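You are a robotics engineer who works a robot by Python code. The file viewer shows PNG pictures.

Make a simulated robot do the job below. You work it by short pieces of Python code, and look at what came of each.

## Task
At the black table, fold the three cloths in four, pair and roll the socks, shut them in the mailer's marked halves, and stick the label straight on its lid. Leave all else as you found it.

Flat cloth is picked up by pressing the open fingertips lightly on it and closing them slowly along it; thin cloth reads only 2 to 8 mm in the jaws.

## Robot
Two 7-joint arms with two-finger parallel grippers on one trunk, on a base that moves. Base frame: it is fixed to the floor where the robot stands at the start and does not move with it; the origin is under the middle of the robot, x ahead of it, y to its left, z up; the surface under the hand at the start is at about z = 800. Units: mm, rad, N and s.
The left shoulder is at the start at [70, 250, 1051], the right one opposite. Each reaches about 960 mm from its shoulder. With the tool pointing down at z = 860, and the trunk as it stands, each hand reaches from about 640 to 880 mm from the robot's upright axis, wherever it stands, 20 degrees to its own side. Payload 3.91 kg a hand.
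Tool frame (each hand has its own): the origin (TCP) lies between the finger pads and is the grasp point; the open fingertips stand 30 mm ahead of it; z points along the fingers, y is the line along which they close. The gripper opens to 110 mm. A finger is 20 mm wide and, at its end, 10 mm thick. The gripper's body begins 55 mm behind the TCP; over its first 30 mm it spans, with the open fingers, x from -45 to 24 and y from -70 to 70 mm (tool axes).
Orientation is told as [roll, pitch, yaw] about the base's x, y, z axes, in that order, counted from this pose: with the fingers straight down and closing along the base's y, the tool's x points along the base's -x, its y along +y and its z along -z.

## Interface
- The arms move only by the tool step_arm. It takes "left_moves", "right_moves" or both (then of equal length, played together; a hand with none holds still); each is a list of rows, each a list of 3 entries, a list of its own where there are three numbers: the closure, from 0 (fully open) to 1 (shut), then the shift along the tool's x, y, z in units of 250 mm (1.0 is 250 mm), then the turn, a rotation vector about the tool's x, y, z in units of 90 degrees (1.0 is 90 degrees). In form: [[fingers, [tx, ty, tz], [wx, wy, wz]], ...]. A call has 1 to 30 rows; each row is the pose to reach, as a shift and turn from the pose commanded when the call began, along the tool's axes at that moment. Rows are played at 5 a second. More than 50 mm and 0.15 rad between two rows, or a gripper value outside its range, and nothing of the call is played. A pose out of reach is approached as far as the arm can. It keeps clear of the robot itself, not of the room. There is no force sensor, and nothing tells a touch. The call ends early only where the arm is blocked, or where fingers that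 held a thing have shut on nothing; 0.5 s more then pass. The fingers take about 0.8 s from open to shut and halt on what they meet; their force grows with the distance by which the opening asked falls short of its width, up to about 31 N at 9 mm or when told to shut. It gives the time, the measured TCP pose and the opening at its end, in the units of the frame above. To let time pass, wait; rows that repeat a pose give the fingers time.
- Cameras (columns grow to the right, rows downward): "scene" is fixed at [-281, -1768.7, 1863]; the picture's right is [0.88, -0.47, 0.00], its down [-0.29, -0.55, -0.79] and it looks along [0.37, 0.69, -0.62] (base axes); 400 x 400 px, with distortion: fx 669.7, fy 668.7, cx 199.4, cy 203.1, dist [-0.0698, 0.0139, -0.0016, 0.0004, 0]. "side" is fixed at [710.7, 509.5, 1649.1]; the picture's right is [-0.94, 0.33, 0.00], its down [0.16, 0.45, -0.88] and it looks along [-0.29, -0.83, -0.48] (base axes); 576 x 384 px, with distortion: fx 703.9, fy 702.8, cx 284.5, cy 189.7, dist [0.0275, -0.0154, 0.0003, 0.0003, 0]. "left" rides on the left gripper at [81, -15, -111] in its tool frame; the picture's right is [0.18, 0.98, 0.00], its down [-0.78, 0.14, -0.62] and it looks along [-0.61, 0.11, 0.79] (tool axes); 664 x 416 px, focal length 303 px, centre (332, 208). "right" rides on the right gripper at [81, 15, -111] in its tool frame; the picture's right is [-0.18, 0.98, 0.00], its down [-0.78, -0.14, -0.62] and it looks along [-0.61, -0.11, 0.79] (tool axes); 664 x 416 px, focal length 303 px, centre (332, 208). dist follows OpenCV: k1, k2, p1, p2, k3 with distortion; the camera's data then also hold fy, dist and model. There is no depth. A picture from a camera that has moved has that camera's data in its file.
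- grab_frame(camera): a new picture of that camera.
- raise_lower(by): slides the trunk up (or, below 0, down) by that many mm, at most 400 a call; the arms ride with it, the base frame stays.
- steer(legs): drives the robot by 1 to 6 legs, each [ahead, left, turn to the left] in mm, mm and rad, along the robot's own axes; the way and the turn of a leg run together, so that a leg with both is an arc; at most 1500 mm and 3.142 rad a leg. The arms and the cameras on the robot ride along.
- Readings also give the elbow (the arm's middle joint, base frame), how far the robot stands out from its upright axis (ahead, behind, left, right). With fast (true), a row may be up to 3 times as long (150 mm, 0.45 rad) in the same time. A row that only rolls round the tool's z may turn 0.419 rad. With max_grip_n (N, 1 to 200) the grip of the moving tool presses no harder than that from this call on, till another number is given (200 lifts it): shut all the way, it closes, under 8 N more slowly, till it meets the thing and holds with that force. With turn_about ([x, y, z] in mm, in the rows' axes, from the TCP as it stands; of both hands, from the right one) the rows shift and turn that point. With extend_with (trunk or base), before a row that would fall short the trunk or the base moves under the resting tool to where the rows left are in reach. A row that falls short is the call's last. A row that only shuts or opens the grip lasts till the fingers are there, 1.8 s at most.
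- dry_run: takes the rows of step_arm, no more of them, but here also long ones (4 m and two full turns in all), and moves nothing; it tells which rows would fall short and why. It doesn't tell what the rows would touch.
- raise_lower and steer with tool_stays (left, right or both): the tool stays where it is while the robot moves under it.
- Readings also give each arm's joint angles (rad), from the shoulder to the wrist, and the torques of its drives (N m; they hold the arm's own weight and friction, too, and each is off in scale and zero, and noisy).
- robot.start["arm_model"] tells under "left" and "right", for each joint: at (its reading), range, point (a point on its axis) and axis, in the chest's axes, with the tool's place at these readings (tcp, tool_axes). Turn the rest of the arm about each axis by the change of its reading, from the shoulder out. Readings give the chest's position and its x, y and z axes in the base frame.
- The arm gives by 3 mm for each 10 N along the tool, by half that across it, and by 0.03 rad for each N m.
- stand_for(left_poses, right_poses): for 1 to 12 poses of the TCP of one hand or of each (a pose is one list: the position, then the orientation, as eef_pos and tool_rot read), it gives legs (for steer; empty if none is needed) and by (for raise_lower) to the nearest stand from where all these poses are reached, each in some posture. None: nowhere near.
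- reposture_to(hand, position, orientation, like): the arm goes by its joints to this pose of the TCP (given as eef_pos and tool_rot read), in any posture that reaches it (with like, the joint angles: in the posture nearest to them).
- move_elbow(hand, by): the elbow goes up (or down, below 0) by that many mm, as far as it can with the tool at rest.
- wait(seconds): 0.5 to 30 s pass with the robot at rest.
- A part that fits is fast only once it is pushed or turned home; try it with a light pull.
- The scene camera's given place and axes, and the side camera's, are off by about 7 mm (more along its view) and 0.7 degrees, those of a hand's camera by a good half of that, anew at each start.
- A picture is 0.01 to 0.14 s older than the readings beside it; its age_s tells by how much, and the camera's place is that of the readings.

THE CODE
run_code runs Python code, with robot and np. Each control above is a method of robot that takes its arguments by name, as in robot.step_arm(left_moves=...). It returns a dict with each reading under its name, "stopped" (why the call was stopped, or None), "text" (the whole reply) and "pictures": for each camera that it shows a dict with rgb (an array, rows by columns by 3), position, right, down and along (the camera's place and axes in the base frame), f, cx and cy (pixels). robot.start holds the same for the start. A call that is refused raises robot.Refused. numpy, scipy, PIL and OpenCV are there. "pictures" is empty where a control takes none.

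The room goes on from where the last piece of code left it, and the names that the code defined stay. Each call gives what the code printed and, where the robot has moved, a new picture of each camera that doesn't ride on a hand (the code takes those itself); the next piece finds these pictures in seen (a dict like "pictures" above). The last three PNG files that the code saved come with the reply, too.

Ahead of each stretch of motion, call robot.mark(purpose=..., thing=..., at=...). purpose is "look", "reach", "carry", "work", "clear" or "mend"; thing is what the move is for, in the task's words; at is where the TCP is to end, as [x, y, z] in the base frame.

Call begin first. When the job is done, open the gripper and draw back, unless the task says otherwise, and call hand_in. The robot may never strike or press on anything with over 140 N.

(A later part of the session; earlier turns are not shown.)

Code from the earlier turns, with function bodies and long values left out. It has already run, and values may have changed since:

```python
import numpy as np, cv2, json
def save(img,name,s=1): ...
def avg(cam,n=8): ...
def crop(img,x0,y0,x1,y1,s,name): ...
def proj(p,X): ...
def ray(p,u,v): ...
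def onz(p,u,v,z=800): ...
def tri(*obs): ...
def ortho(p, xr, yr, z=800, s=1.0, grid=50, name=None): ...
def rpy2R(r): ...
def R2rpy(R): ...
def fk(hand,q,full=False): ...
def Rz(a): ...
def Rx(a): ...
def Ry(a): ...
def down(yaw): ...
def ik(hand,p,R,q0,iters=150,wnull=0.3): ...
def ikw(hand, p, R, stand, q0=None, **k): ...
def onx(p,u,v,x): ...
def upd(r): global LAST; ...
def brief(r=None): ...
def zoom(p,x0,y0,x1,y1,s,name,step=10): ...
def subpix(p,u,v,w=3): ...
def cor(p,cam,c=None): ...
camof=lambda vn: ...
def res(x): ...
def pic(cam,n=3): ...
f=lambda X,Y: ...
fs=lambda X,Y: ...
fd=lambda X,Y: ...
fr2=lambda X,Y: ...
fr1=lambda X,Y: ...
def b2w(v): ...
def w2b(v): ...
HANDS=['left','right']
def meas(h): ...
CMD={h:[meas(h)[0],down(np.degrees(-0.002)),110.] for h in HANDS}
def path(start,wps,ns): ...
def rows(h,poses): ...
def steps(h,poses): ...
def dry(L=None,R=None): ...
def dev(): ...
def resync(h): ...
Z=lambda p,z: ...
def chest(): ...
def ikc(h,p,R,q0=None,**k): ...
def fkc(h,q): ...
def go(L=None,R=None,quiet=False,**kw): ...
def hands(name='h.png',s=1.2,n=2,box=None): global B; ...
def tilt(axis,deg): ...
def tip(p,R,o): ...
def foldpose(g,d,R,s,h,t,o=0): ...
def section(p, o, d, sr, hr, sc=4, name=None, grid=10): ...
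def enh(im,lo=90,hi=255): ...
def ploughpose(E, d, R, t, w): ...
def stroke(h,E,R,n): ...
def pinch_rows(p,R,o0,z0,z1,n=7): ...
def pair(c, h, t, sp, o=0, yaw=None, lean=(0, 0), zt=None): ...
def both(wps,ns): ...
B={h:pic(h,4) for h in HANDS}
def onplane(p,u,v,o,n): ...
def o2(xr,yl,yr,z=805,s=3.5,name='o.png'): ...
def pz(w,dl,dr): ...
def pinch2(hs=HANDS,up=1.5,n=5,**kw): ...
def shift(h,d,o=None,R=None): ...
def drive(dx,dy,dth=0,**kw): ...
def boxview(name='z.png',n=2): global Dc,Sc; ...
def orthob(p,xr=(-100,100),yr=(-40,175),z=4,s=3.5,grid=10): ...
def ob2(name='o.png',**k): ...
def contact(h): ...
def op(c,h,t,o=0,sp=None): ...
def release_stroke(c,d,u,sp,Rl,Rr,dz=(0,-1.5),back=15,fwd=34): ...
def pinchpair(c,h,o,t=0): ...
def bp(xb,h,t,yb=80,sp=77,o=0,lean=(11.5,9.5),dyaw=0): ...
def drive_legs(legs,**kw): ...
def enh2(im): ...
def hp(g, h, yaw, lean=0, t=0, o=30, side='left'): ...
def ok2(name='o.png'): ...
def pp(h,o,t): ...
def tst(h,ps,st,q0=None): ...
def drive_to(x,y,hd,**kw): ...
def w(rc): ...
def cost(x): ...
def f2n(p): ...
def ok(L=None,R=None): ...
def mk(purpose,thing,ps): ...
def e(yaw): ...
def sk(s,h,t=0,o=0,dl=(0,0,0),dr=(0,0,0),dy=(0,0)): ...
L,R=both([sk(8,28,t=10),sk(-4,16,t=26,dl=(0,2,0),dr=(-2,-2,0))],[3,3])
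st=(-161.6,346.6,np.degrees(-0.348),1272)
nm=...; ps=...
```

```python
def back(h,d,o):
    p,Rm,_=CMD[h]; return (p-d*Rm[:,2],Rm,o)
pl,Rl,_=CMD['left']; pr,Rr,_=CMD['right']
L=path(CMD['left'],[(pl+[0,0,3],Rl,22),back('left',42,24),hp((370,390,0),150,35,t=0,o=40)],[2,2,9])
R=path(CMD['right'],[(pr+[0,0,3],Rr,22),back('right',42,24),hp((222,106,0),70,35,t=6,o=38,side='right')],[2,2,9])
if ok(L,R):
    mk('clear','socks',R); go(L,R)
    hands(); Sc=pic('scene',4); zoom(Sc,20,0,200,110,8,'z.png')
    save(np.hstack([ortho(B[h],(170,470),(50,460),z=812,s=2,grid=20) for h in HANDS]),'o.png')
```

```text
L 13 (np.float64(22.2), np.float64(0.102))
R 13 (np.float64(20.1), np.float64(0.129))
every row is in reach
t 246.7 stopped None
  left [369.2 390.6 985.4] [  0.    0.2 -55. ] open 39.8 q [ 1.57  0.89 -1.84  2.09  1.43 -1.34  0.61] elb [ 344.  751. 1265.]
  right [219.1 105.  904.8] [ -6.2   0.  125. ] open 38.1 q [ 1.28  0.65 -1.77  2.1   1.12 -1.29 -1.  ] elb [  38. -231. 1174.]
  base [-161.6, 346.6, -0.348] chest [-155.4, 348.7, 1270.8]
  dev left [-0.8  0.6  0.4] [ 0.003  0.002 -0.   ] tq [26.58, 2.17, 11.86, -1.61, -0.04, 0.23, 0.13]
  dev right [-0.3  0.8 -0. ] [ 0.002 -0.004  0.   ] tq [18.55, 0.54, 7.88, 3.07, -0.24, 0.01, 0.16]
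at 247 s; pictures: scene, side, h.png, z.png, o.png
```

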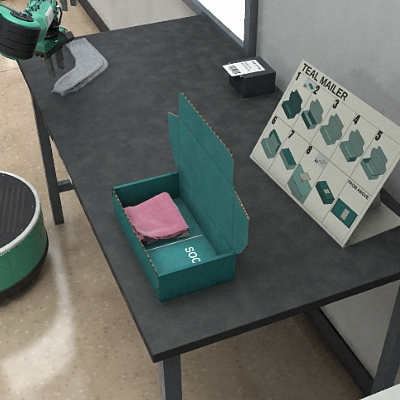

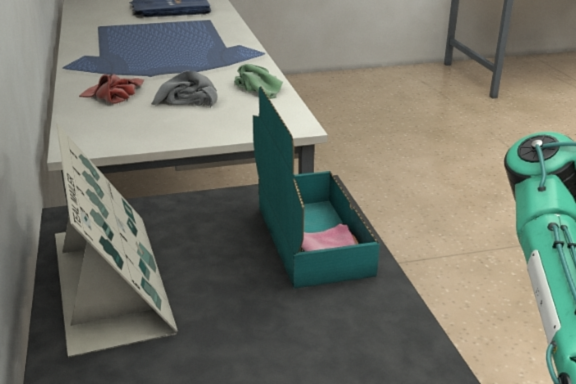

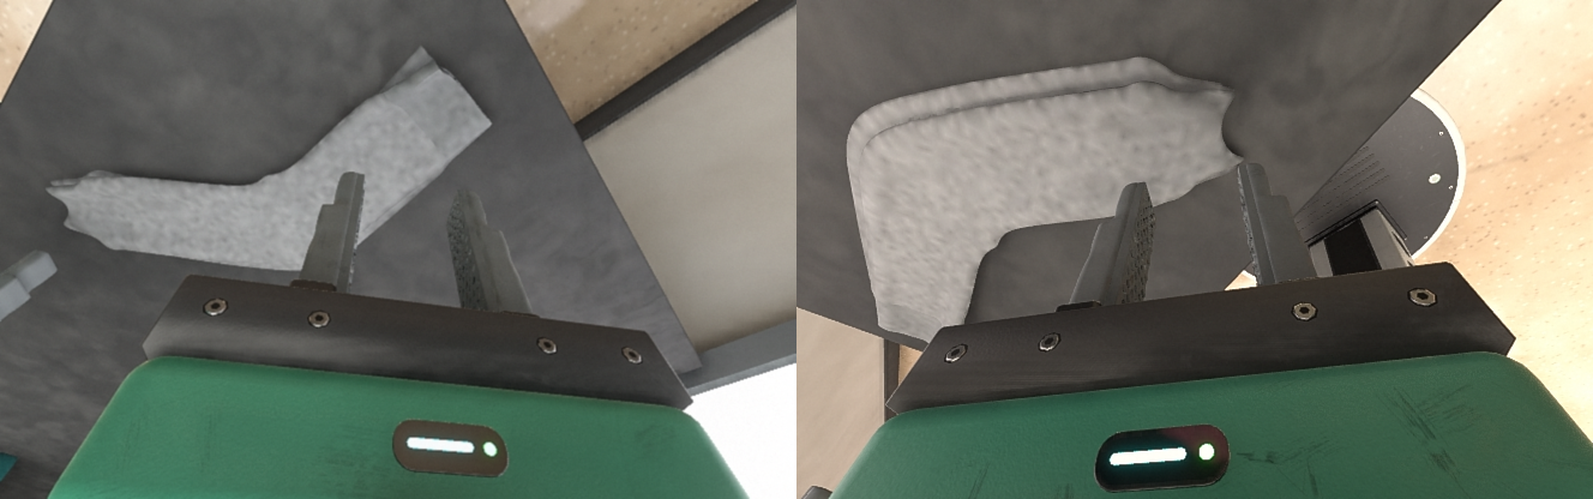

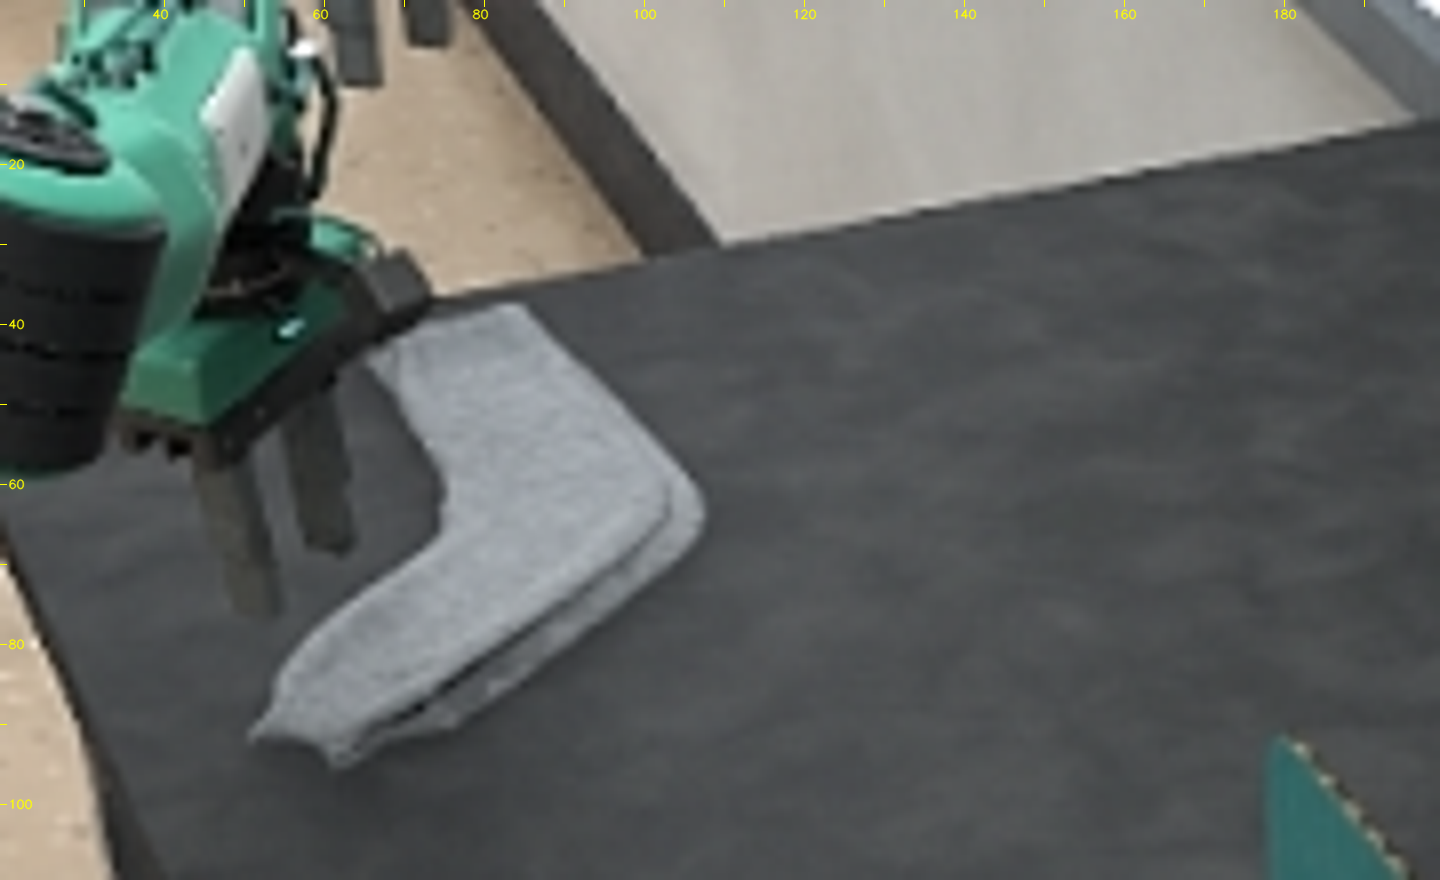

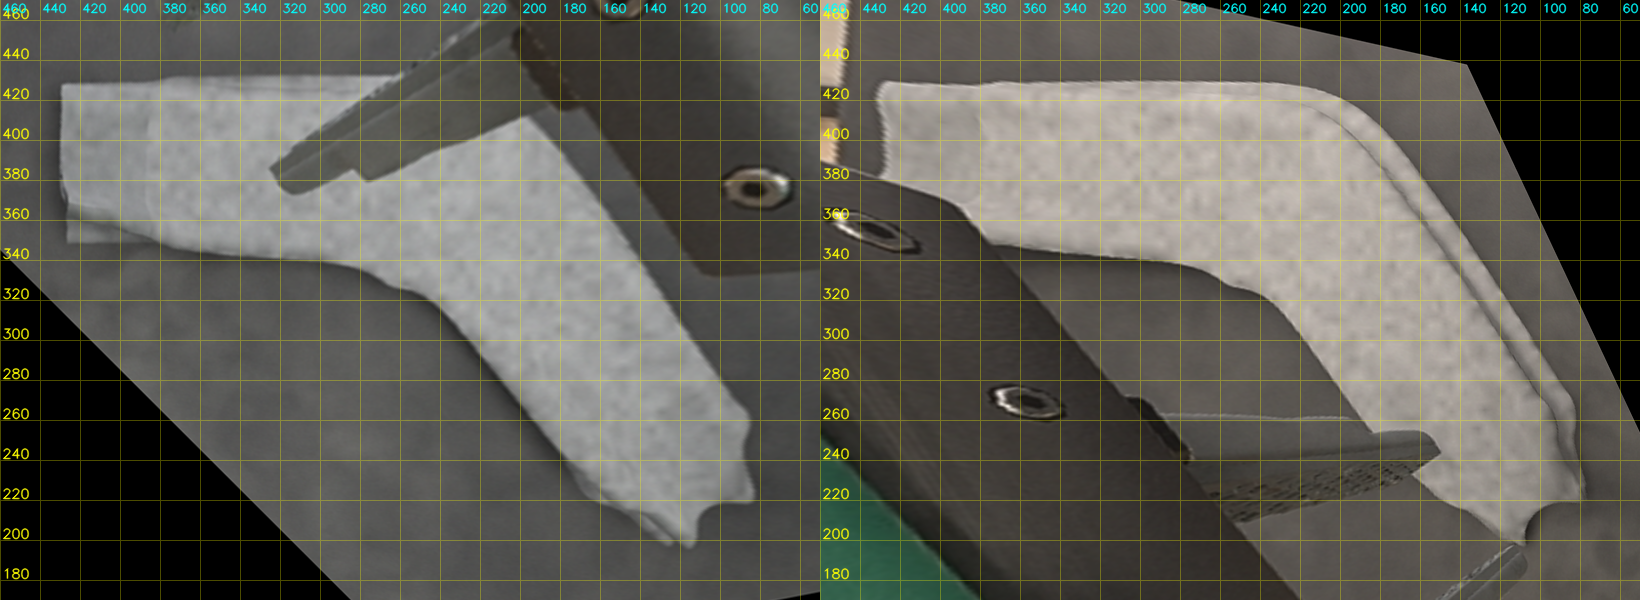

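```python
YF=37; G1=np.array([226,108.6,0])
R=path(CMD['right'],[hp(G1,14,YF,t=6,o=42,side='right'),hp(G1,-2,YF,t=6,o=42,side='right')],[3,3])
if ok(None,R):
    mk('reach','socks',R); go(None,R); print(contact('right'))
    hands()
```

```text
R 6 (np.float64(24.0), np.float64(0.012))
every row is in reach
t 248.1 stopped None
  left [369.1 390.7 985.6] [  0.    0.2 -55. ] open 39.8 q [ 1.57  0.89 -1.84  2.09  1.43 -1.34  0.61] elb [ 345.  750. 1266.]
  right [223.1 107.7 835.1] [ -5.8   0.  126.8] open 41.3 q [ 1.19  0.6  -1.83  1.98  1.02 -1.19 -1.05] elb [  42. -215. 1141.]
  base [-161.6, 346.6, -0.348] chest [-155.7, 348.9, 1272.3]
  dev left [-0.9  0.7  0.6] [ 0.003  0.002 -0.   ] tq [26.38, 1.89, 12.03, -1.04, 0.1, 0.17, 0.1]
  dev right [-0.4  1.   2.3] [-0.002  0.002 -0.004] tq [15.91, 0.32, 6.42, 2.63, -0.2, 0.46, 0.25]
2.2643431389518582
at 248 s; pictures: scene, side, h.png
```

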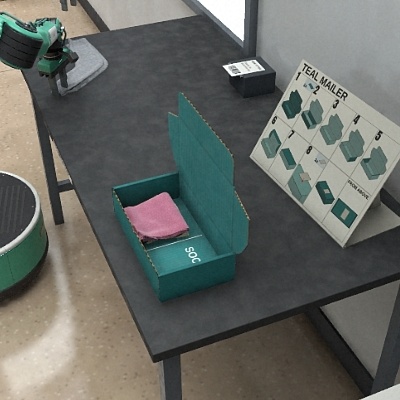

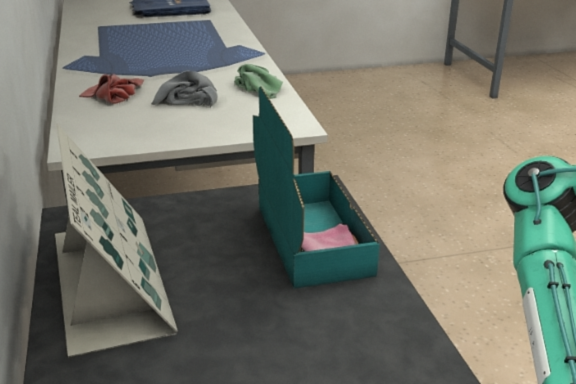

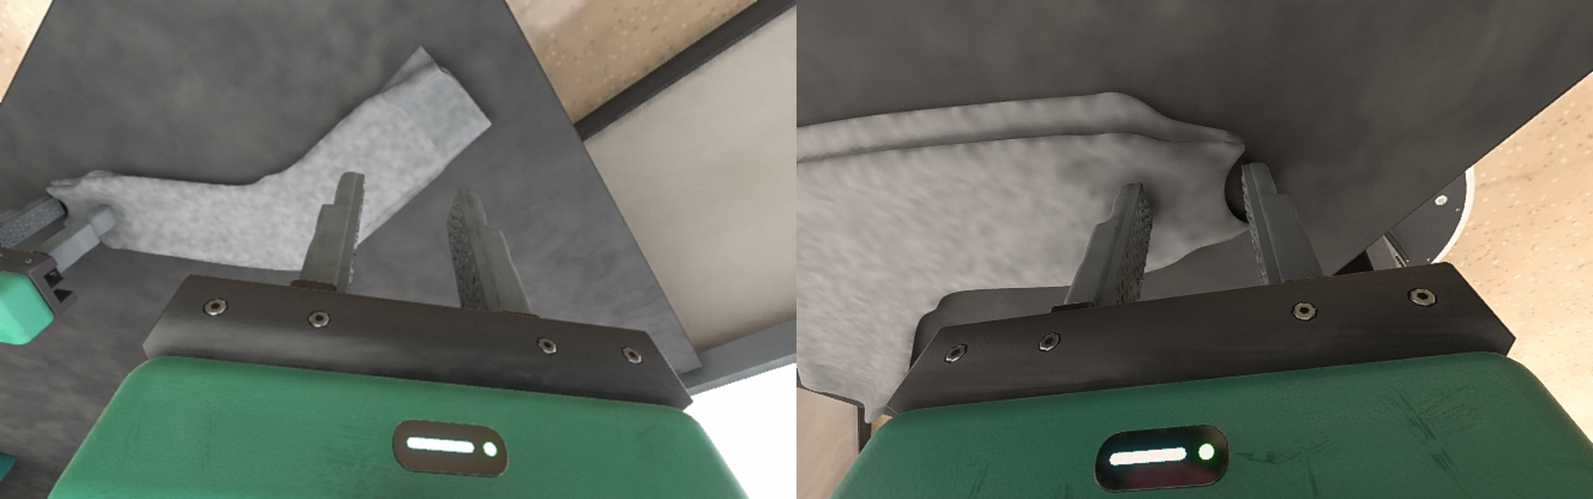

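```python
def scoop(h,yaw,n=6,fw=0.5,up=0,o1=0,hold=2):
    p,Rm,o=CMD[h]; out=[]
    for i in range(1,n+1):
        oo=o+(o1-o)*i/n; out.append((p+e(yaw)*fw*(o-max(oo,5))+[0,0,up*i/n],Rm,oo))
    for i in range(hold): out.append((out[-1][0]+[0,0,0.3],Rm,o1))
    return out
R=scoop('right',YF,fw=0.4)
if ok(None,R):
    mk('reach','socks',R); go(None,R); print(contact('right'))
    hands()
    save(np.hstack([zoom(B['left'],0,110,170,250,4.5,None),zoom(B['right'],230,60,400,200,4.5,None)]),'z.png')
```

```text
R 8 (np.float64(2.8), np.float64(0.0))
every row is in reach
t 250.1 stopped None
  left [369.3 390.7 985.3] [  0.    0.2 -55. ] open 39.8 q [ 1.57  0.89 -1.84  2.09  1.43 -1.34  0.61] elb [ 345.  750. 1266.]
  right [235.2 116.6 835.4] [-6.300e+00  1.000e-01  1.268e+02] open 5.1 q [ 1.19  0.57 -1.82  1.95  1.02 -1.19 -1.05] elb [  51. -208. 1139.]
  base [-161.6, 346.6, -0.348] chest [-155.6, 348.9, 1272.1]
  dev left [-0.7  0.7  0.3] [ 0.003  0.002 -0.   ] tq [27.46, 3.36, 12.06, -0.54, 0.17, 0.06, 0.06]
  dev right [-0.1  1.   2. ] [ 0.002 -0.005 -0.004] tq [16.96, 1.15, 6.5, 2.13, -0.11, 0.06, 0.01]
1.9643431389519037
at 250 s; pictures: scene, side, h.png, z.png
```

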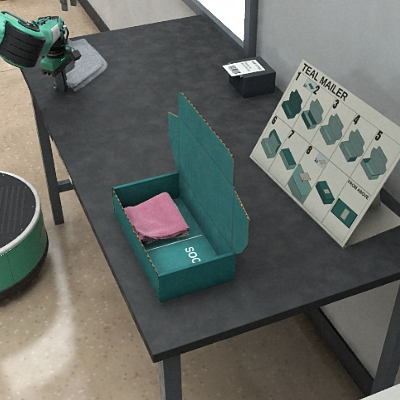

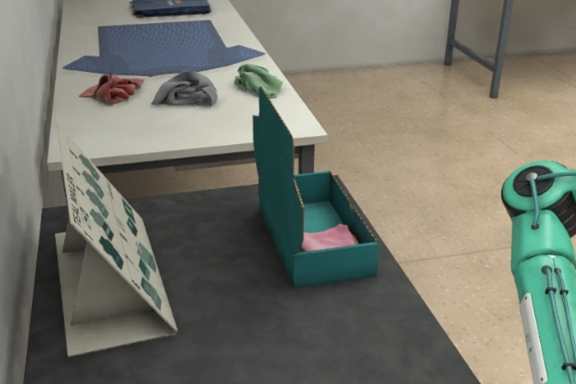

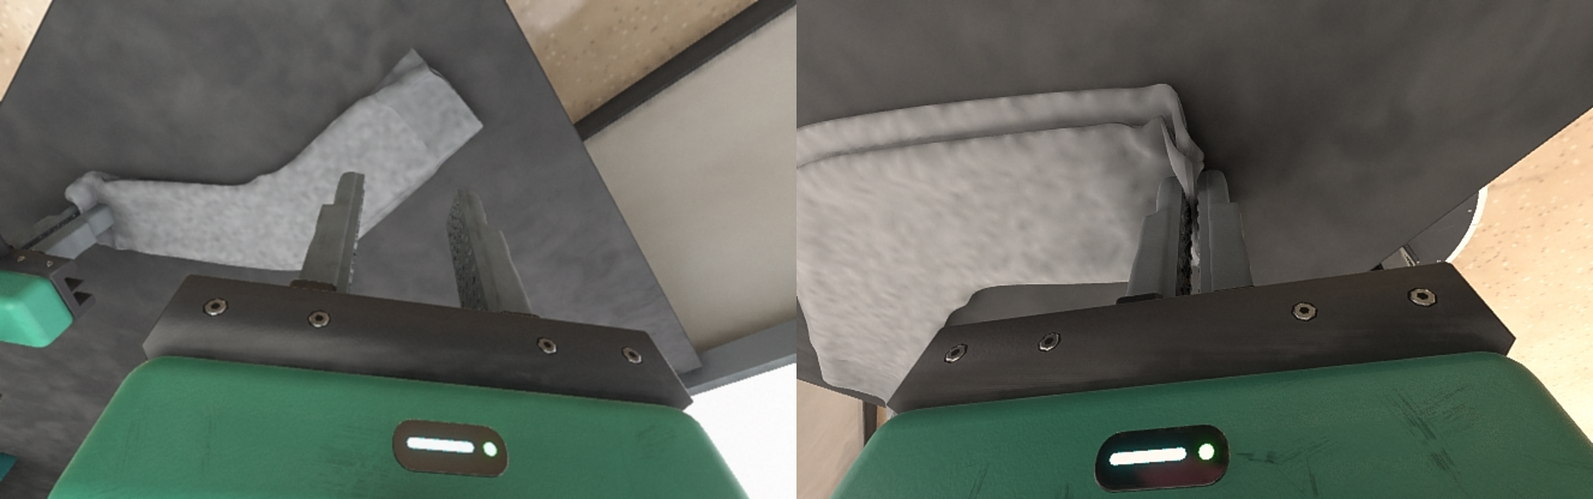

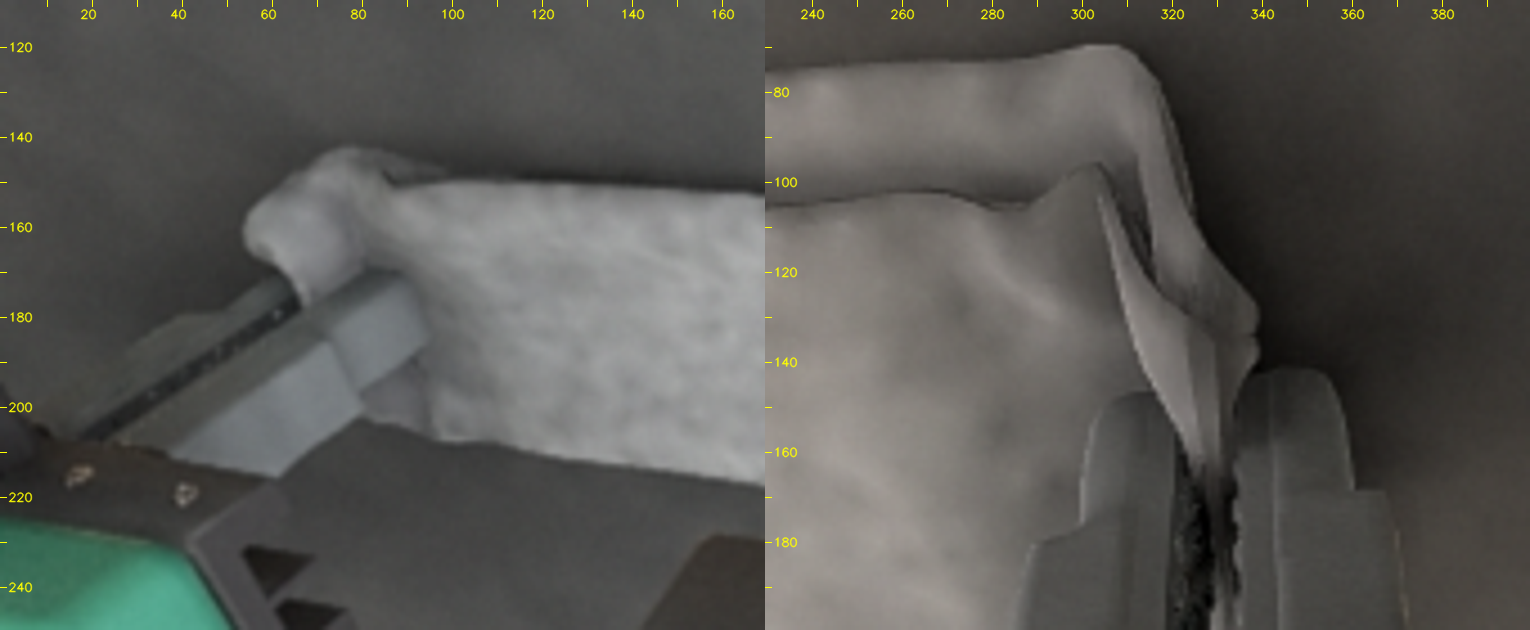

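```python
def tipof(h): p,Rm,_=CMD[h]; return p+30*Rm[:,2]
P0=Z(tipof('right'),0); print(P0)
def rp(u,h,t,o=0,v=0,yaw=None,side='right',org=None):
    yaw=YF if yaw is None else yaw; org=P0 if org is None else org
    return hp(org+e(yaw)*u+e(yaw+90)*v,h,yaw,t=t,o=o,side=side)
R=path(CMD['right'],[rp(3,22,-2),rp(18,36,-20),rp(40,22,-42)],[2,3,4])
if ok(None,R):
    mk('work','socks',R); go(None,R); print(contact('right'))
    hands()
    save(np.hstack([zoom(B['left'],0,110,170,250,4.5,None),zoom(B['right'],230,60,400,200,4.5,None)]),'z.png')
```

```text
[237.81980555 117.50686234   0.        ]
R 9 (np.float64(14.2), np.float64(0.105))
every row is in reach
t 252.4 stopped None
  left [369.9 391.5 985.2] [ -0.1   0.1 -55. ] open 39.8 q [ 1.57  0.89 -1.84  2.09  1.43 -1.34  0.61] elb [ 344.  750. 1266.]
  right [286.2 154.4 849.6] [ 42.1   0.  127.1] open 4.8 q [ 1.3   0.03 -1.96  1.27  1.63 -1.82 -1.26] elb [ 183.  -34. 1157.]
  base [-161.6, 346.7, -0.348] chest [-154.2, 350.1, 1271.7]
  dev left [-0.1  1.5  0.2] [ 0.     0.003 -0.   ] tq [26.29, 3.21, 12.17, -0.75, -0.03, 0.23, 0.06]
  dev right [0.4 0.7 0.3] [-0.001  0.002  0.001] tq [22.74, -2.97, 7.92, -0.14, 0.04, -0.67, 0.2]
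0.30565523567815944
at 252 s; pictures: scene, side, h.png, z.png
```

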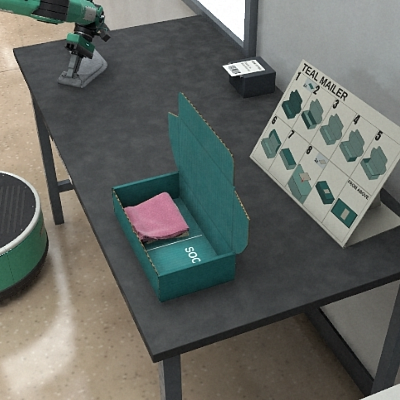

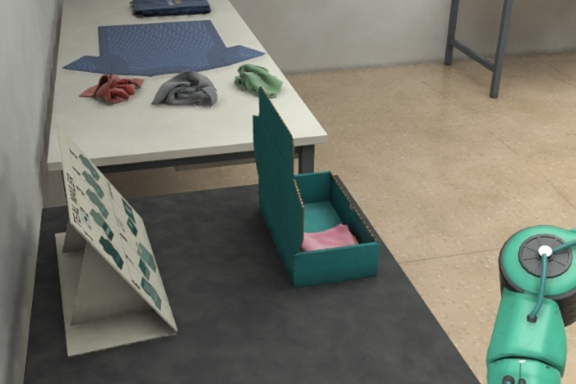

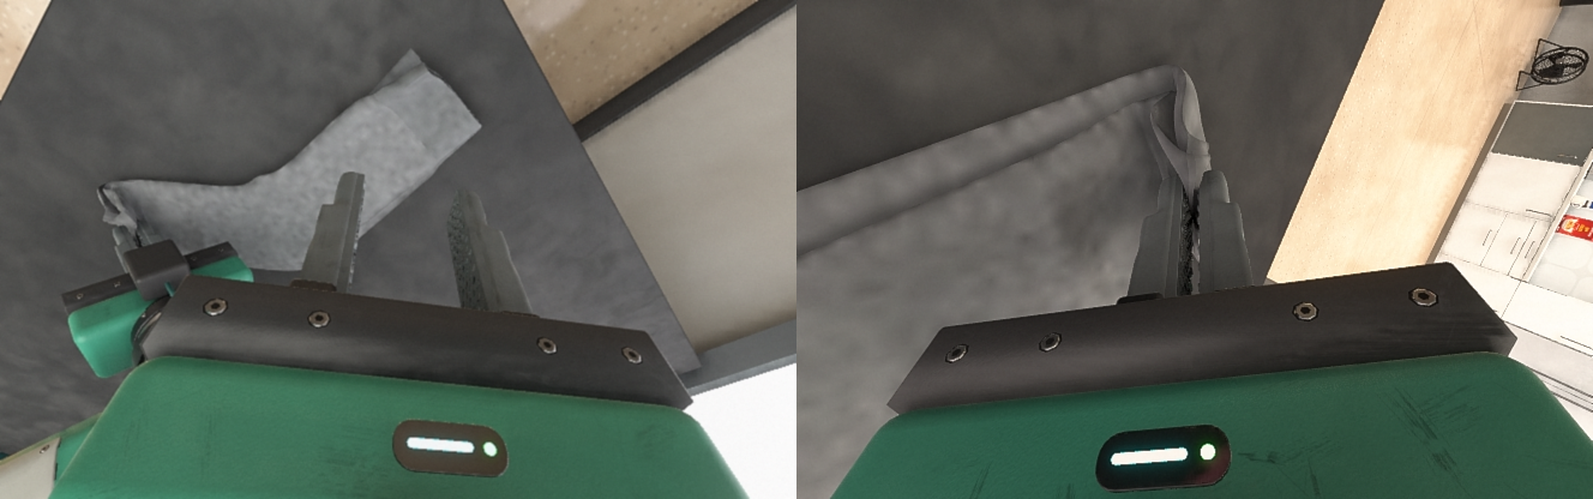

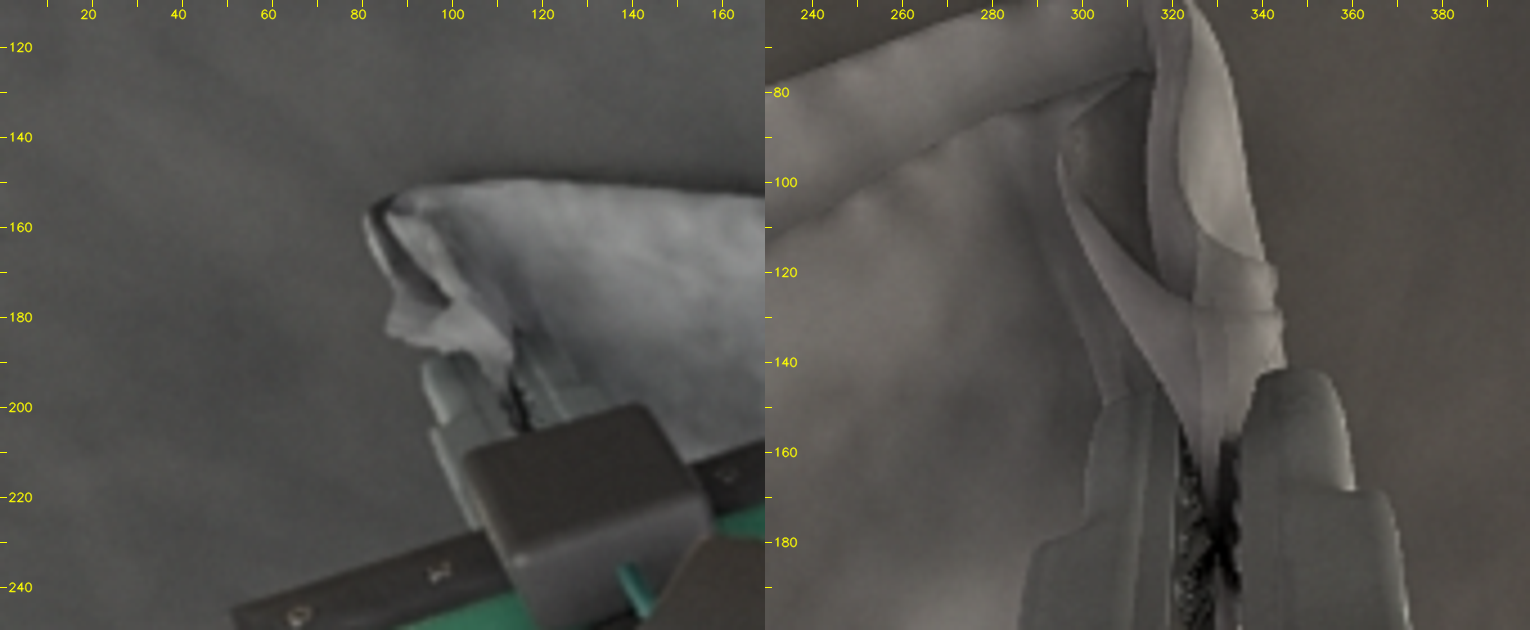

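```python
def orthof(p,org,yaw,ur,vr,z,s=4,grid=10):
    # right = +u (rolling direction), up = +v
    us=np.arange(ur[0],ur[1],1/s); vs=np.arange(vr[1],vr[0],-1/s)
    V,U=np.meshgrid(vs,us,indexing='ij'); W=Z(org,z)+U[...,None]*e(yaw)+V[...,None]*e(yaw+90)
    uv=proj(p,W).astype(np.float32); im=cv2.remap(p['rgb'],uv[...,0],uv[...,1],cv2.INTER_CUBIC); ov=im.copy()
    for u in range(int(np.ceil(ur[0]/grid))*grid,int(ur[1]),grid): c=int((u-ur[0])*s); cv2.line(ov,(c,0),(c,im.shape[0]),(255,255,0),1)
    for v in range(int(np.ceil(vr[0]/grid))*grid,int(vr[1]),grid): r=int((vr[1]-v)*s); cv2.line(ov,(0,r),(im.shape[1],r),(255,255,0),1)
    im=cv2.addWeighted(ov,0.18,im,0.82,0)
    for u in range(int(np.ceil(ur[0]/grid))*grid,int(ur[1]),grid):
        if u%(2*grid)==0: cv2.putText(im,str(u),(int((u-ur[0])*s)+2,12),0,0.4,(0,255,255),1,cv2.LINE_AA)
    for v in range(int(np.ceil(vr[0]/grid))*grid,int(vr[1]),grid):
        if v%(2*grid)==0: cv2.putText(im,str(v),(2,int((vr[1]-v)*s)-2),0,0.4,(255,255,0),1,cv2.LINE_AA)
    return im
def gam(im,g=0.7): return (255*(im/255.)**g).astype(np.uint8)
Sc=pic('scene',6)
save(np.hstack([gam(orthof(p,P0,YF,(-30,130),(-70,70),812,s=3.3)) for p in (B['left'],B['right'],Sc)]),'o.png')
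save(np.hstack([gam(section(B['right'],P0-45*e(YF+90),e(YF),(-20,110),(795,860),sc=6)),gam(section(Sc,P0-45*e(YF+90),e(YF),(-20,110),(795,860),sc=6))]),'z.png')
```

```text
at 252 s; pictures: o.png, z.png
```

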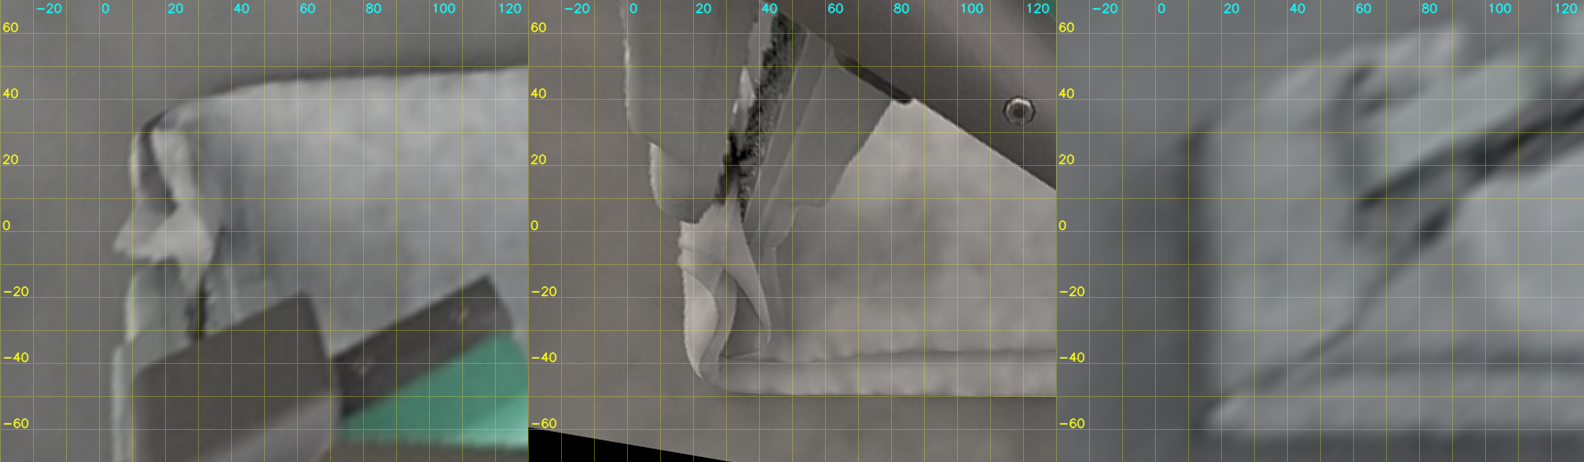

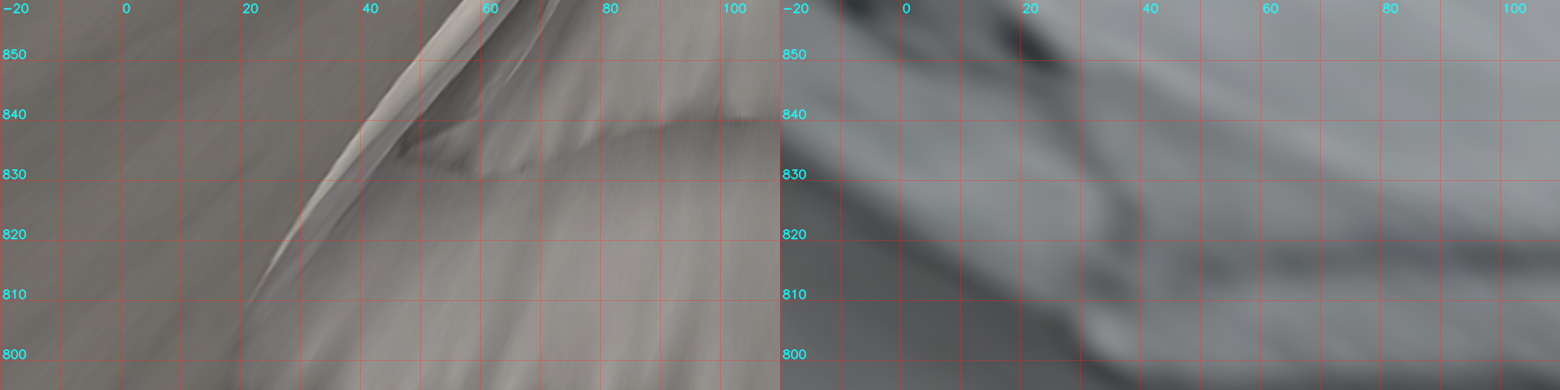

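```python
R=path(CMD['right'],[rp(54,19,-44),rp(50,24,-44,o=18),rp(76,40,-40,o=20),rp(62,62,-14,o=36),rp(40,58,8,o=46)],[2,2,3,4,3])
if ok(None,R):
    mk('work','socks',R); go(None,R)
    hands(); Sc=pic('scene',6)
    save(np.hstack([gam(orthof(p,P0,YF,(-30,130),(-70,70),820,s=3.3)) for p in (B['left'],B['right'],Sc)]),'o.png')
    save(np.hstack([zoom(B['left'],0,110,170,250,4.5,None),zoom(B['right'],230,20,430,160,4.5,None)]),'z.png')
```

```text
R 14 (np.float64(13.3), np.float64(0.128))
every row is in reach
t 255.7 stopped None
  left [369.4 390.8 985.3] [  0.    0.2 -55. ] open 39.8 q [ 1.57  0.89 -1.84  2.09  1.43 -1.34  0.61] elb [ 344.  751. 1266.]
  right [266.4 139.6 892.5] [-8.200e+00 -1.000e-01  1.271e+02] open 45.9 q [ 1.36  0.5  -1.86  1.96  1.16 -1.17 -1.01] elb [  89. -195. 1192.]
  base [-161.6, 346.6, -0.348] chest [-155.4, 348.6, 1271.0]
  dev left [-0.6  0.8  0.3] [ 0.003  0.002 -0.   ] tq [25.83, 2.08, 11.49, -1.22, -0.01, 0.08, 0.08]
  dev right [-0.   0.5 -0.2] [ 0.004 -0.001  0.001] tq [20.69, 0.12, 8.58, 2.2, -0.1, 0.04, 0.09]
at 256 s; pictures: scene, side, h.png, o.png, z.png
```

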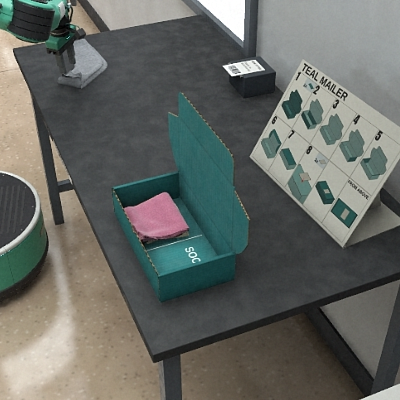

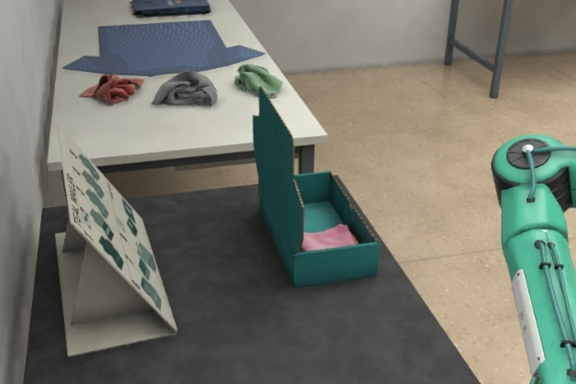

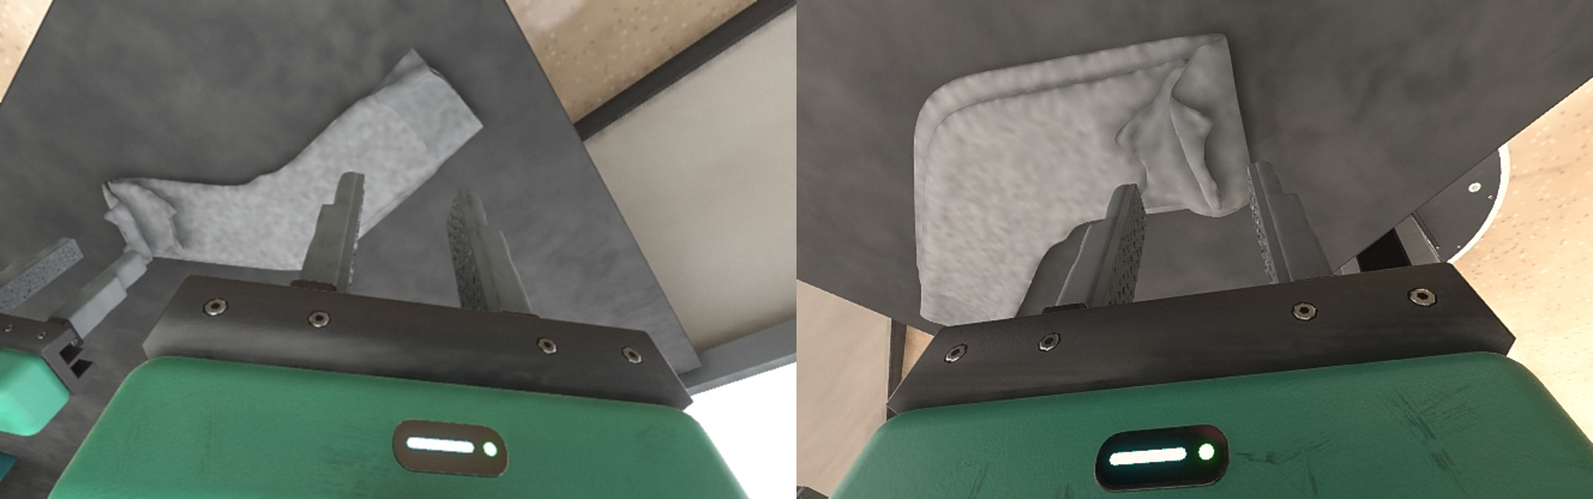

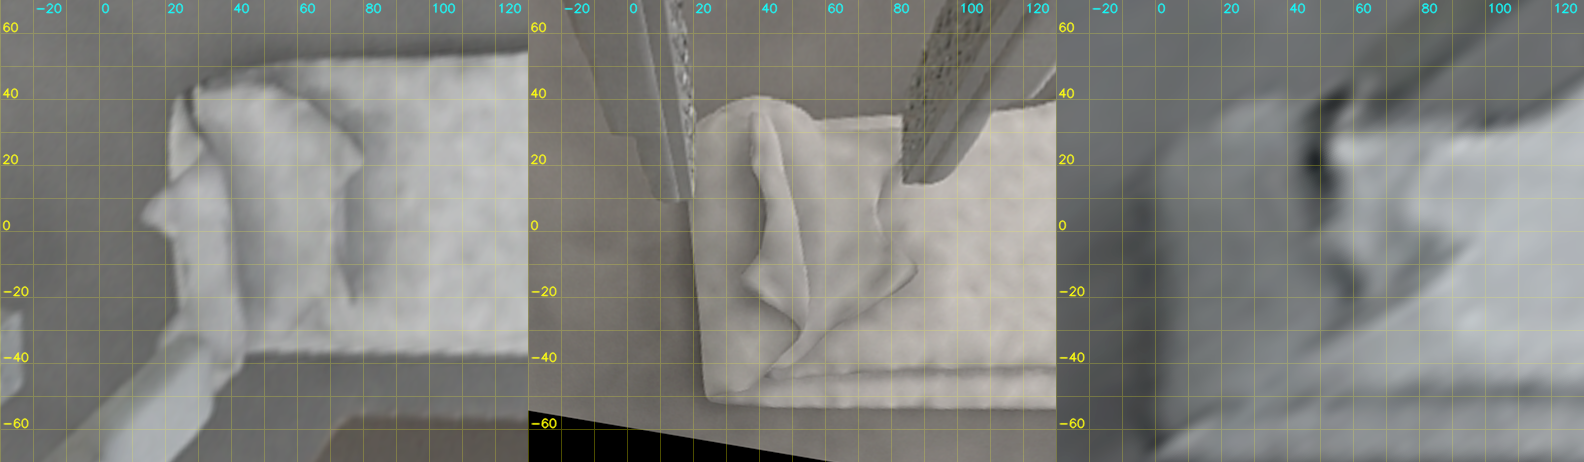

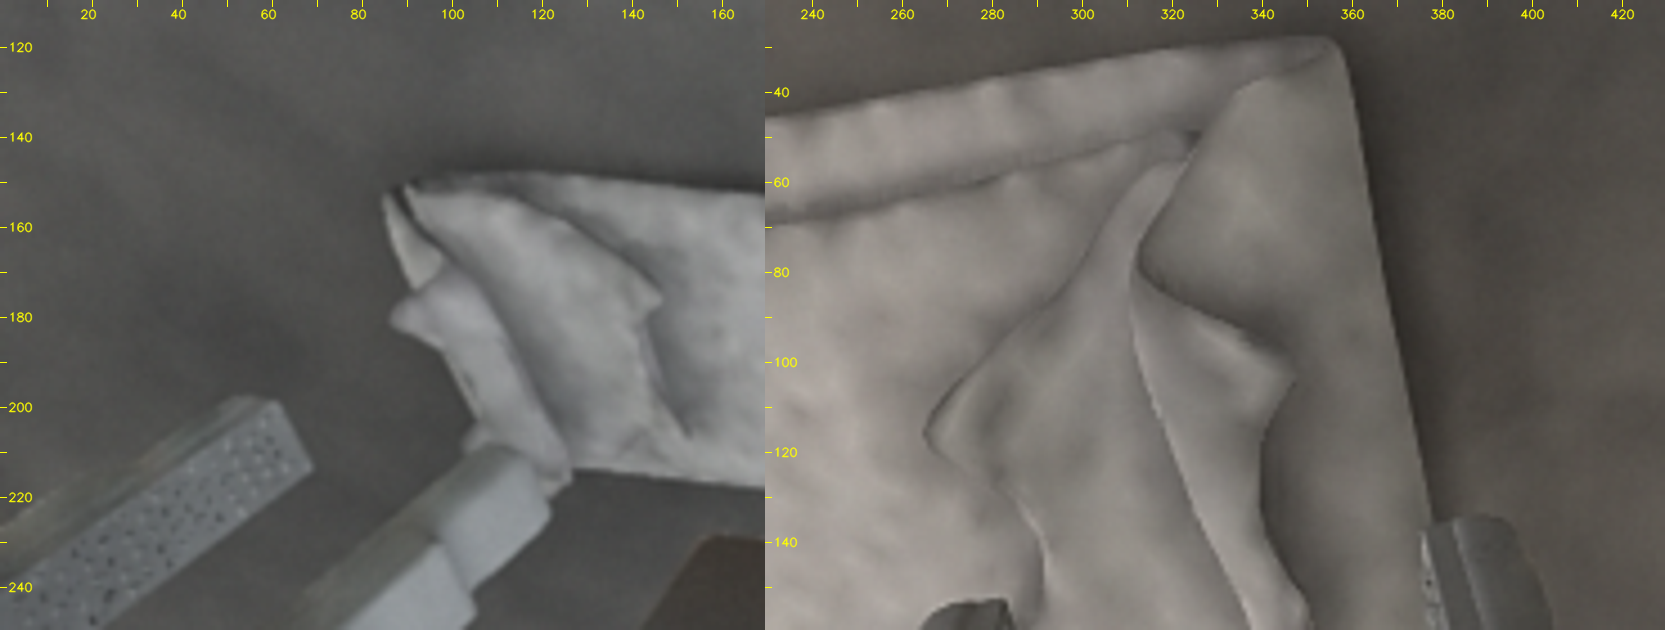

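```python
R=path(CMD['right'],[rp(6,46,10,o=38,v=-2),rp(0,26,12,o=38,v=-3),rp(30,17,12,o=38,v=-3),rp(36,1.5,12,o=38,v=-3)],[2,2,3,3])
if ok(None,R):
    mk('reach','socks',R); go(None,R); print(contact('right'))
    hands()
    save(np.hstack([gam(zoom(B['left'],40,110,210,250,4.5,None)),gam(zoom(B['right'],210,50,410,190,4.5,None))]),'z.png')
```

```text
R 10 (np.float64(22.8), np.float64(0.017))
every row is in reach
t 258.0 stopped None
  left [369.4 391.1 985.3] [  0.    0.1 -55.1] open 39.8 q [ 1.57  0.89 -1.84  2.09  1.43 -1.34  0.61] elb [ 344.  751. 1266.]
  right [263.2 133.7 838. ] [-1.20e+01  1.00e-01  1.27e+02] open 37.7 q [ 1.27  0.52 -1.91  1.91  1.01 -1.04 -1.  ] elb [  74. -198. 1161.]
  base [-161.6, 346.6, -0.348] chest [-155.4, 349.0, 1271.8]
  dev left [-0.6  1.1  0.3] [ 0.002  0.001 -0.001] tq [25.52, 2.74, 11.61, -1.11, -0.07, 0.25, 0.06]
  dev right [-0.2  0.7  2.2] [-0.002 -0.001 -0.001] tq [17.59, 0.98, 6.38, 2.84, -0.04, 0.24, 0.17]
2.155571977985801
at 258 s; pictures: scene, side, h.png, z.png
```

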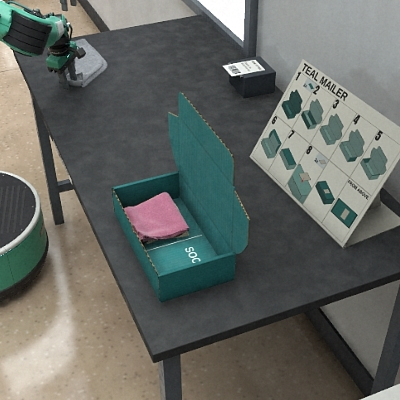

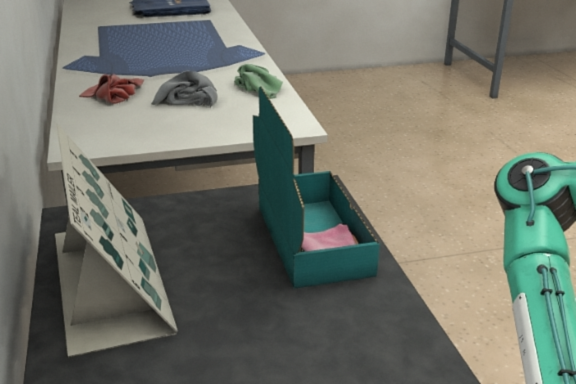

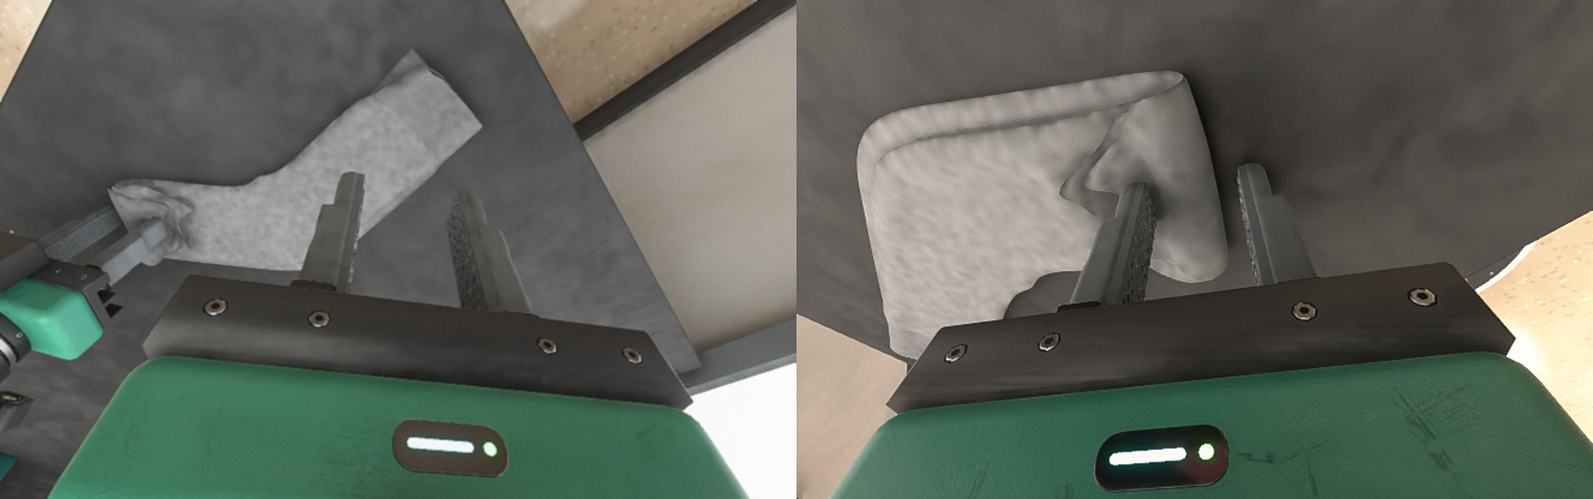

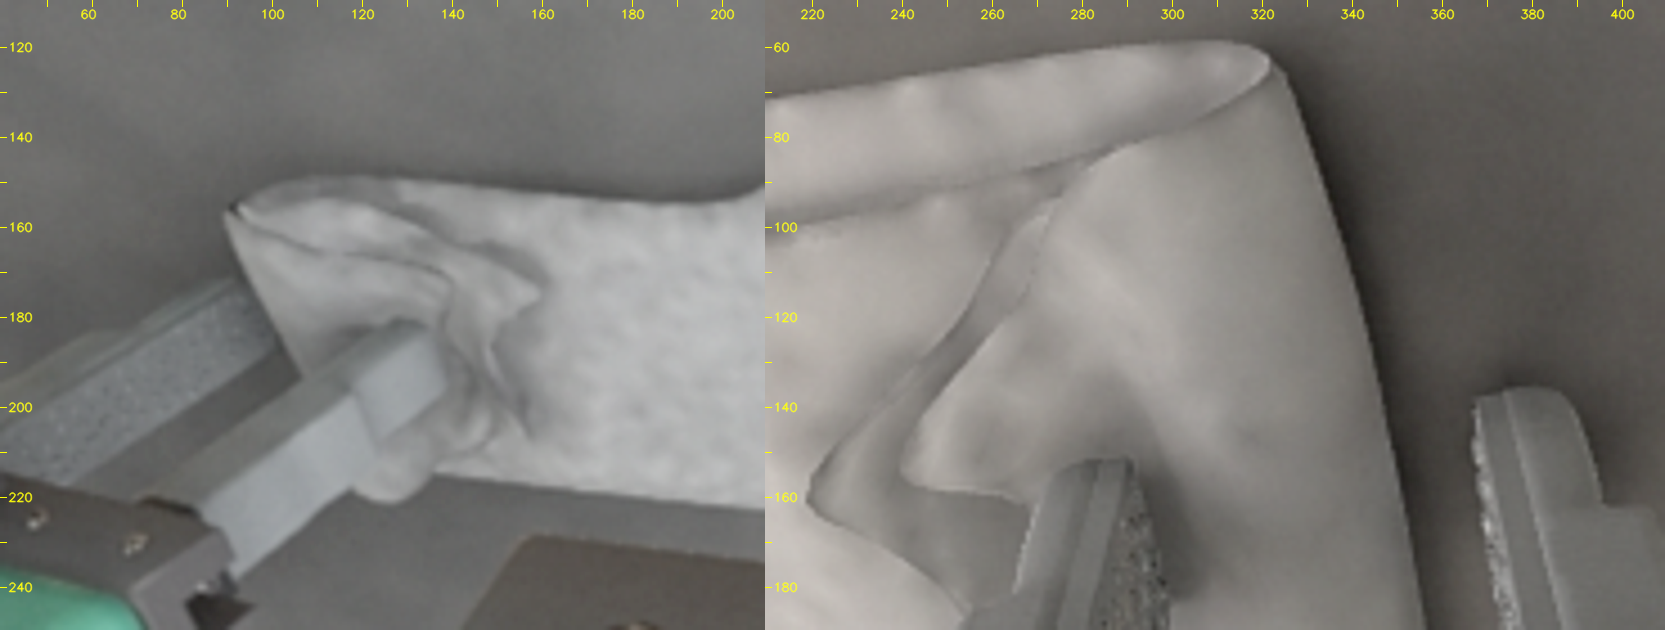

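```python
R=scoop('right',YF,fw=0.42,up=2.5)
if ok(None,R):
    mk('reach','socks',R); go(None,R); print(contact('right'))
    hands()
    save(np.hstack([gam(zoom(B['left'],40,110,210,250,4.5,None)),gam(zoom(B['right'],210,50,410,190,4.5,None))]),'z.png')
```

```text
R 8 (np.float64(2.7), np.float64(0.0))
every row is in reach
t 260.3 stopped None
  left [369.4 391.1 985.1] [  0.    0.2 -55.1] open 39.8 q [ 1.57  0.89 -1.84  2.09  1.43 -1.34  0.61] elb [ 344.  751. 1266.]
  right [273.7 142.4 839.5] [-1.210e+01  1.000e-01  1.273e+02] open 5.4 q [ 1.27  0.5  -1.9   1.88  1.03 -1.04 -1.01] elb [  83. -190. 1160.]
  base [-161.6, 346.6, -0.348] chest [-155.4, 349.1, 1271.6]
  dev left [-0.6  1.1  0.1] [ 0.002  0.002 -0.001] tq [26.46, 3.23, 12.01, -0.71, 0.08, 0.15, 0.08]
  dev right [-0.8  1.   0.6] [-0.001 -0.002  0.005] tq [20.47, 0.23, 8.65, 1.59, -0.59, 0.19, 0.09]
0.5555719779858919
at 260 s; pictures: scene, side, h.png, z.png
```

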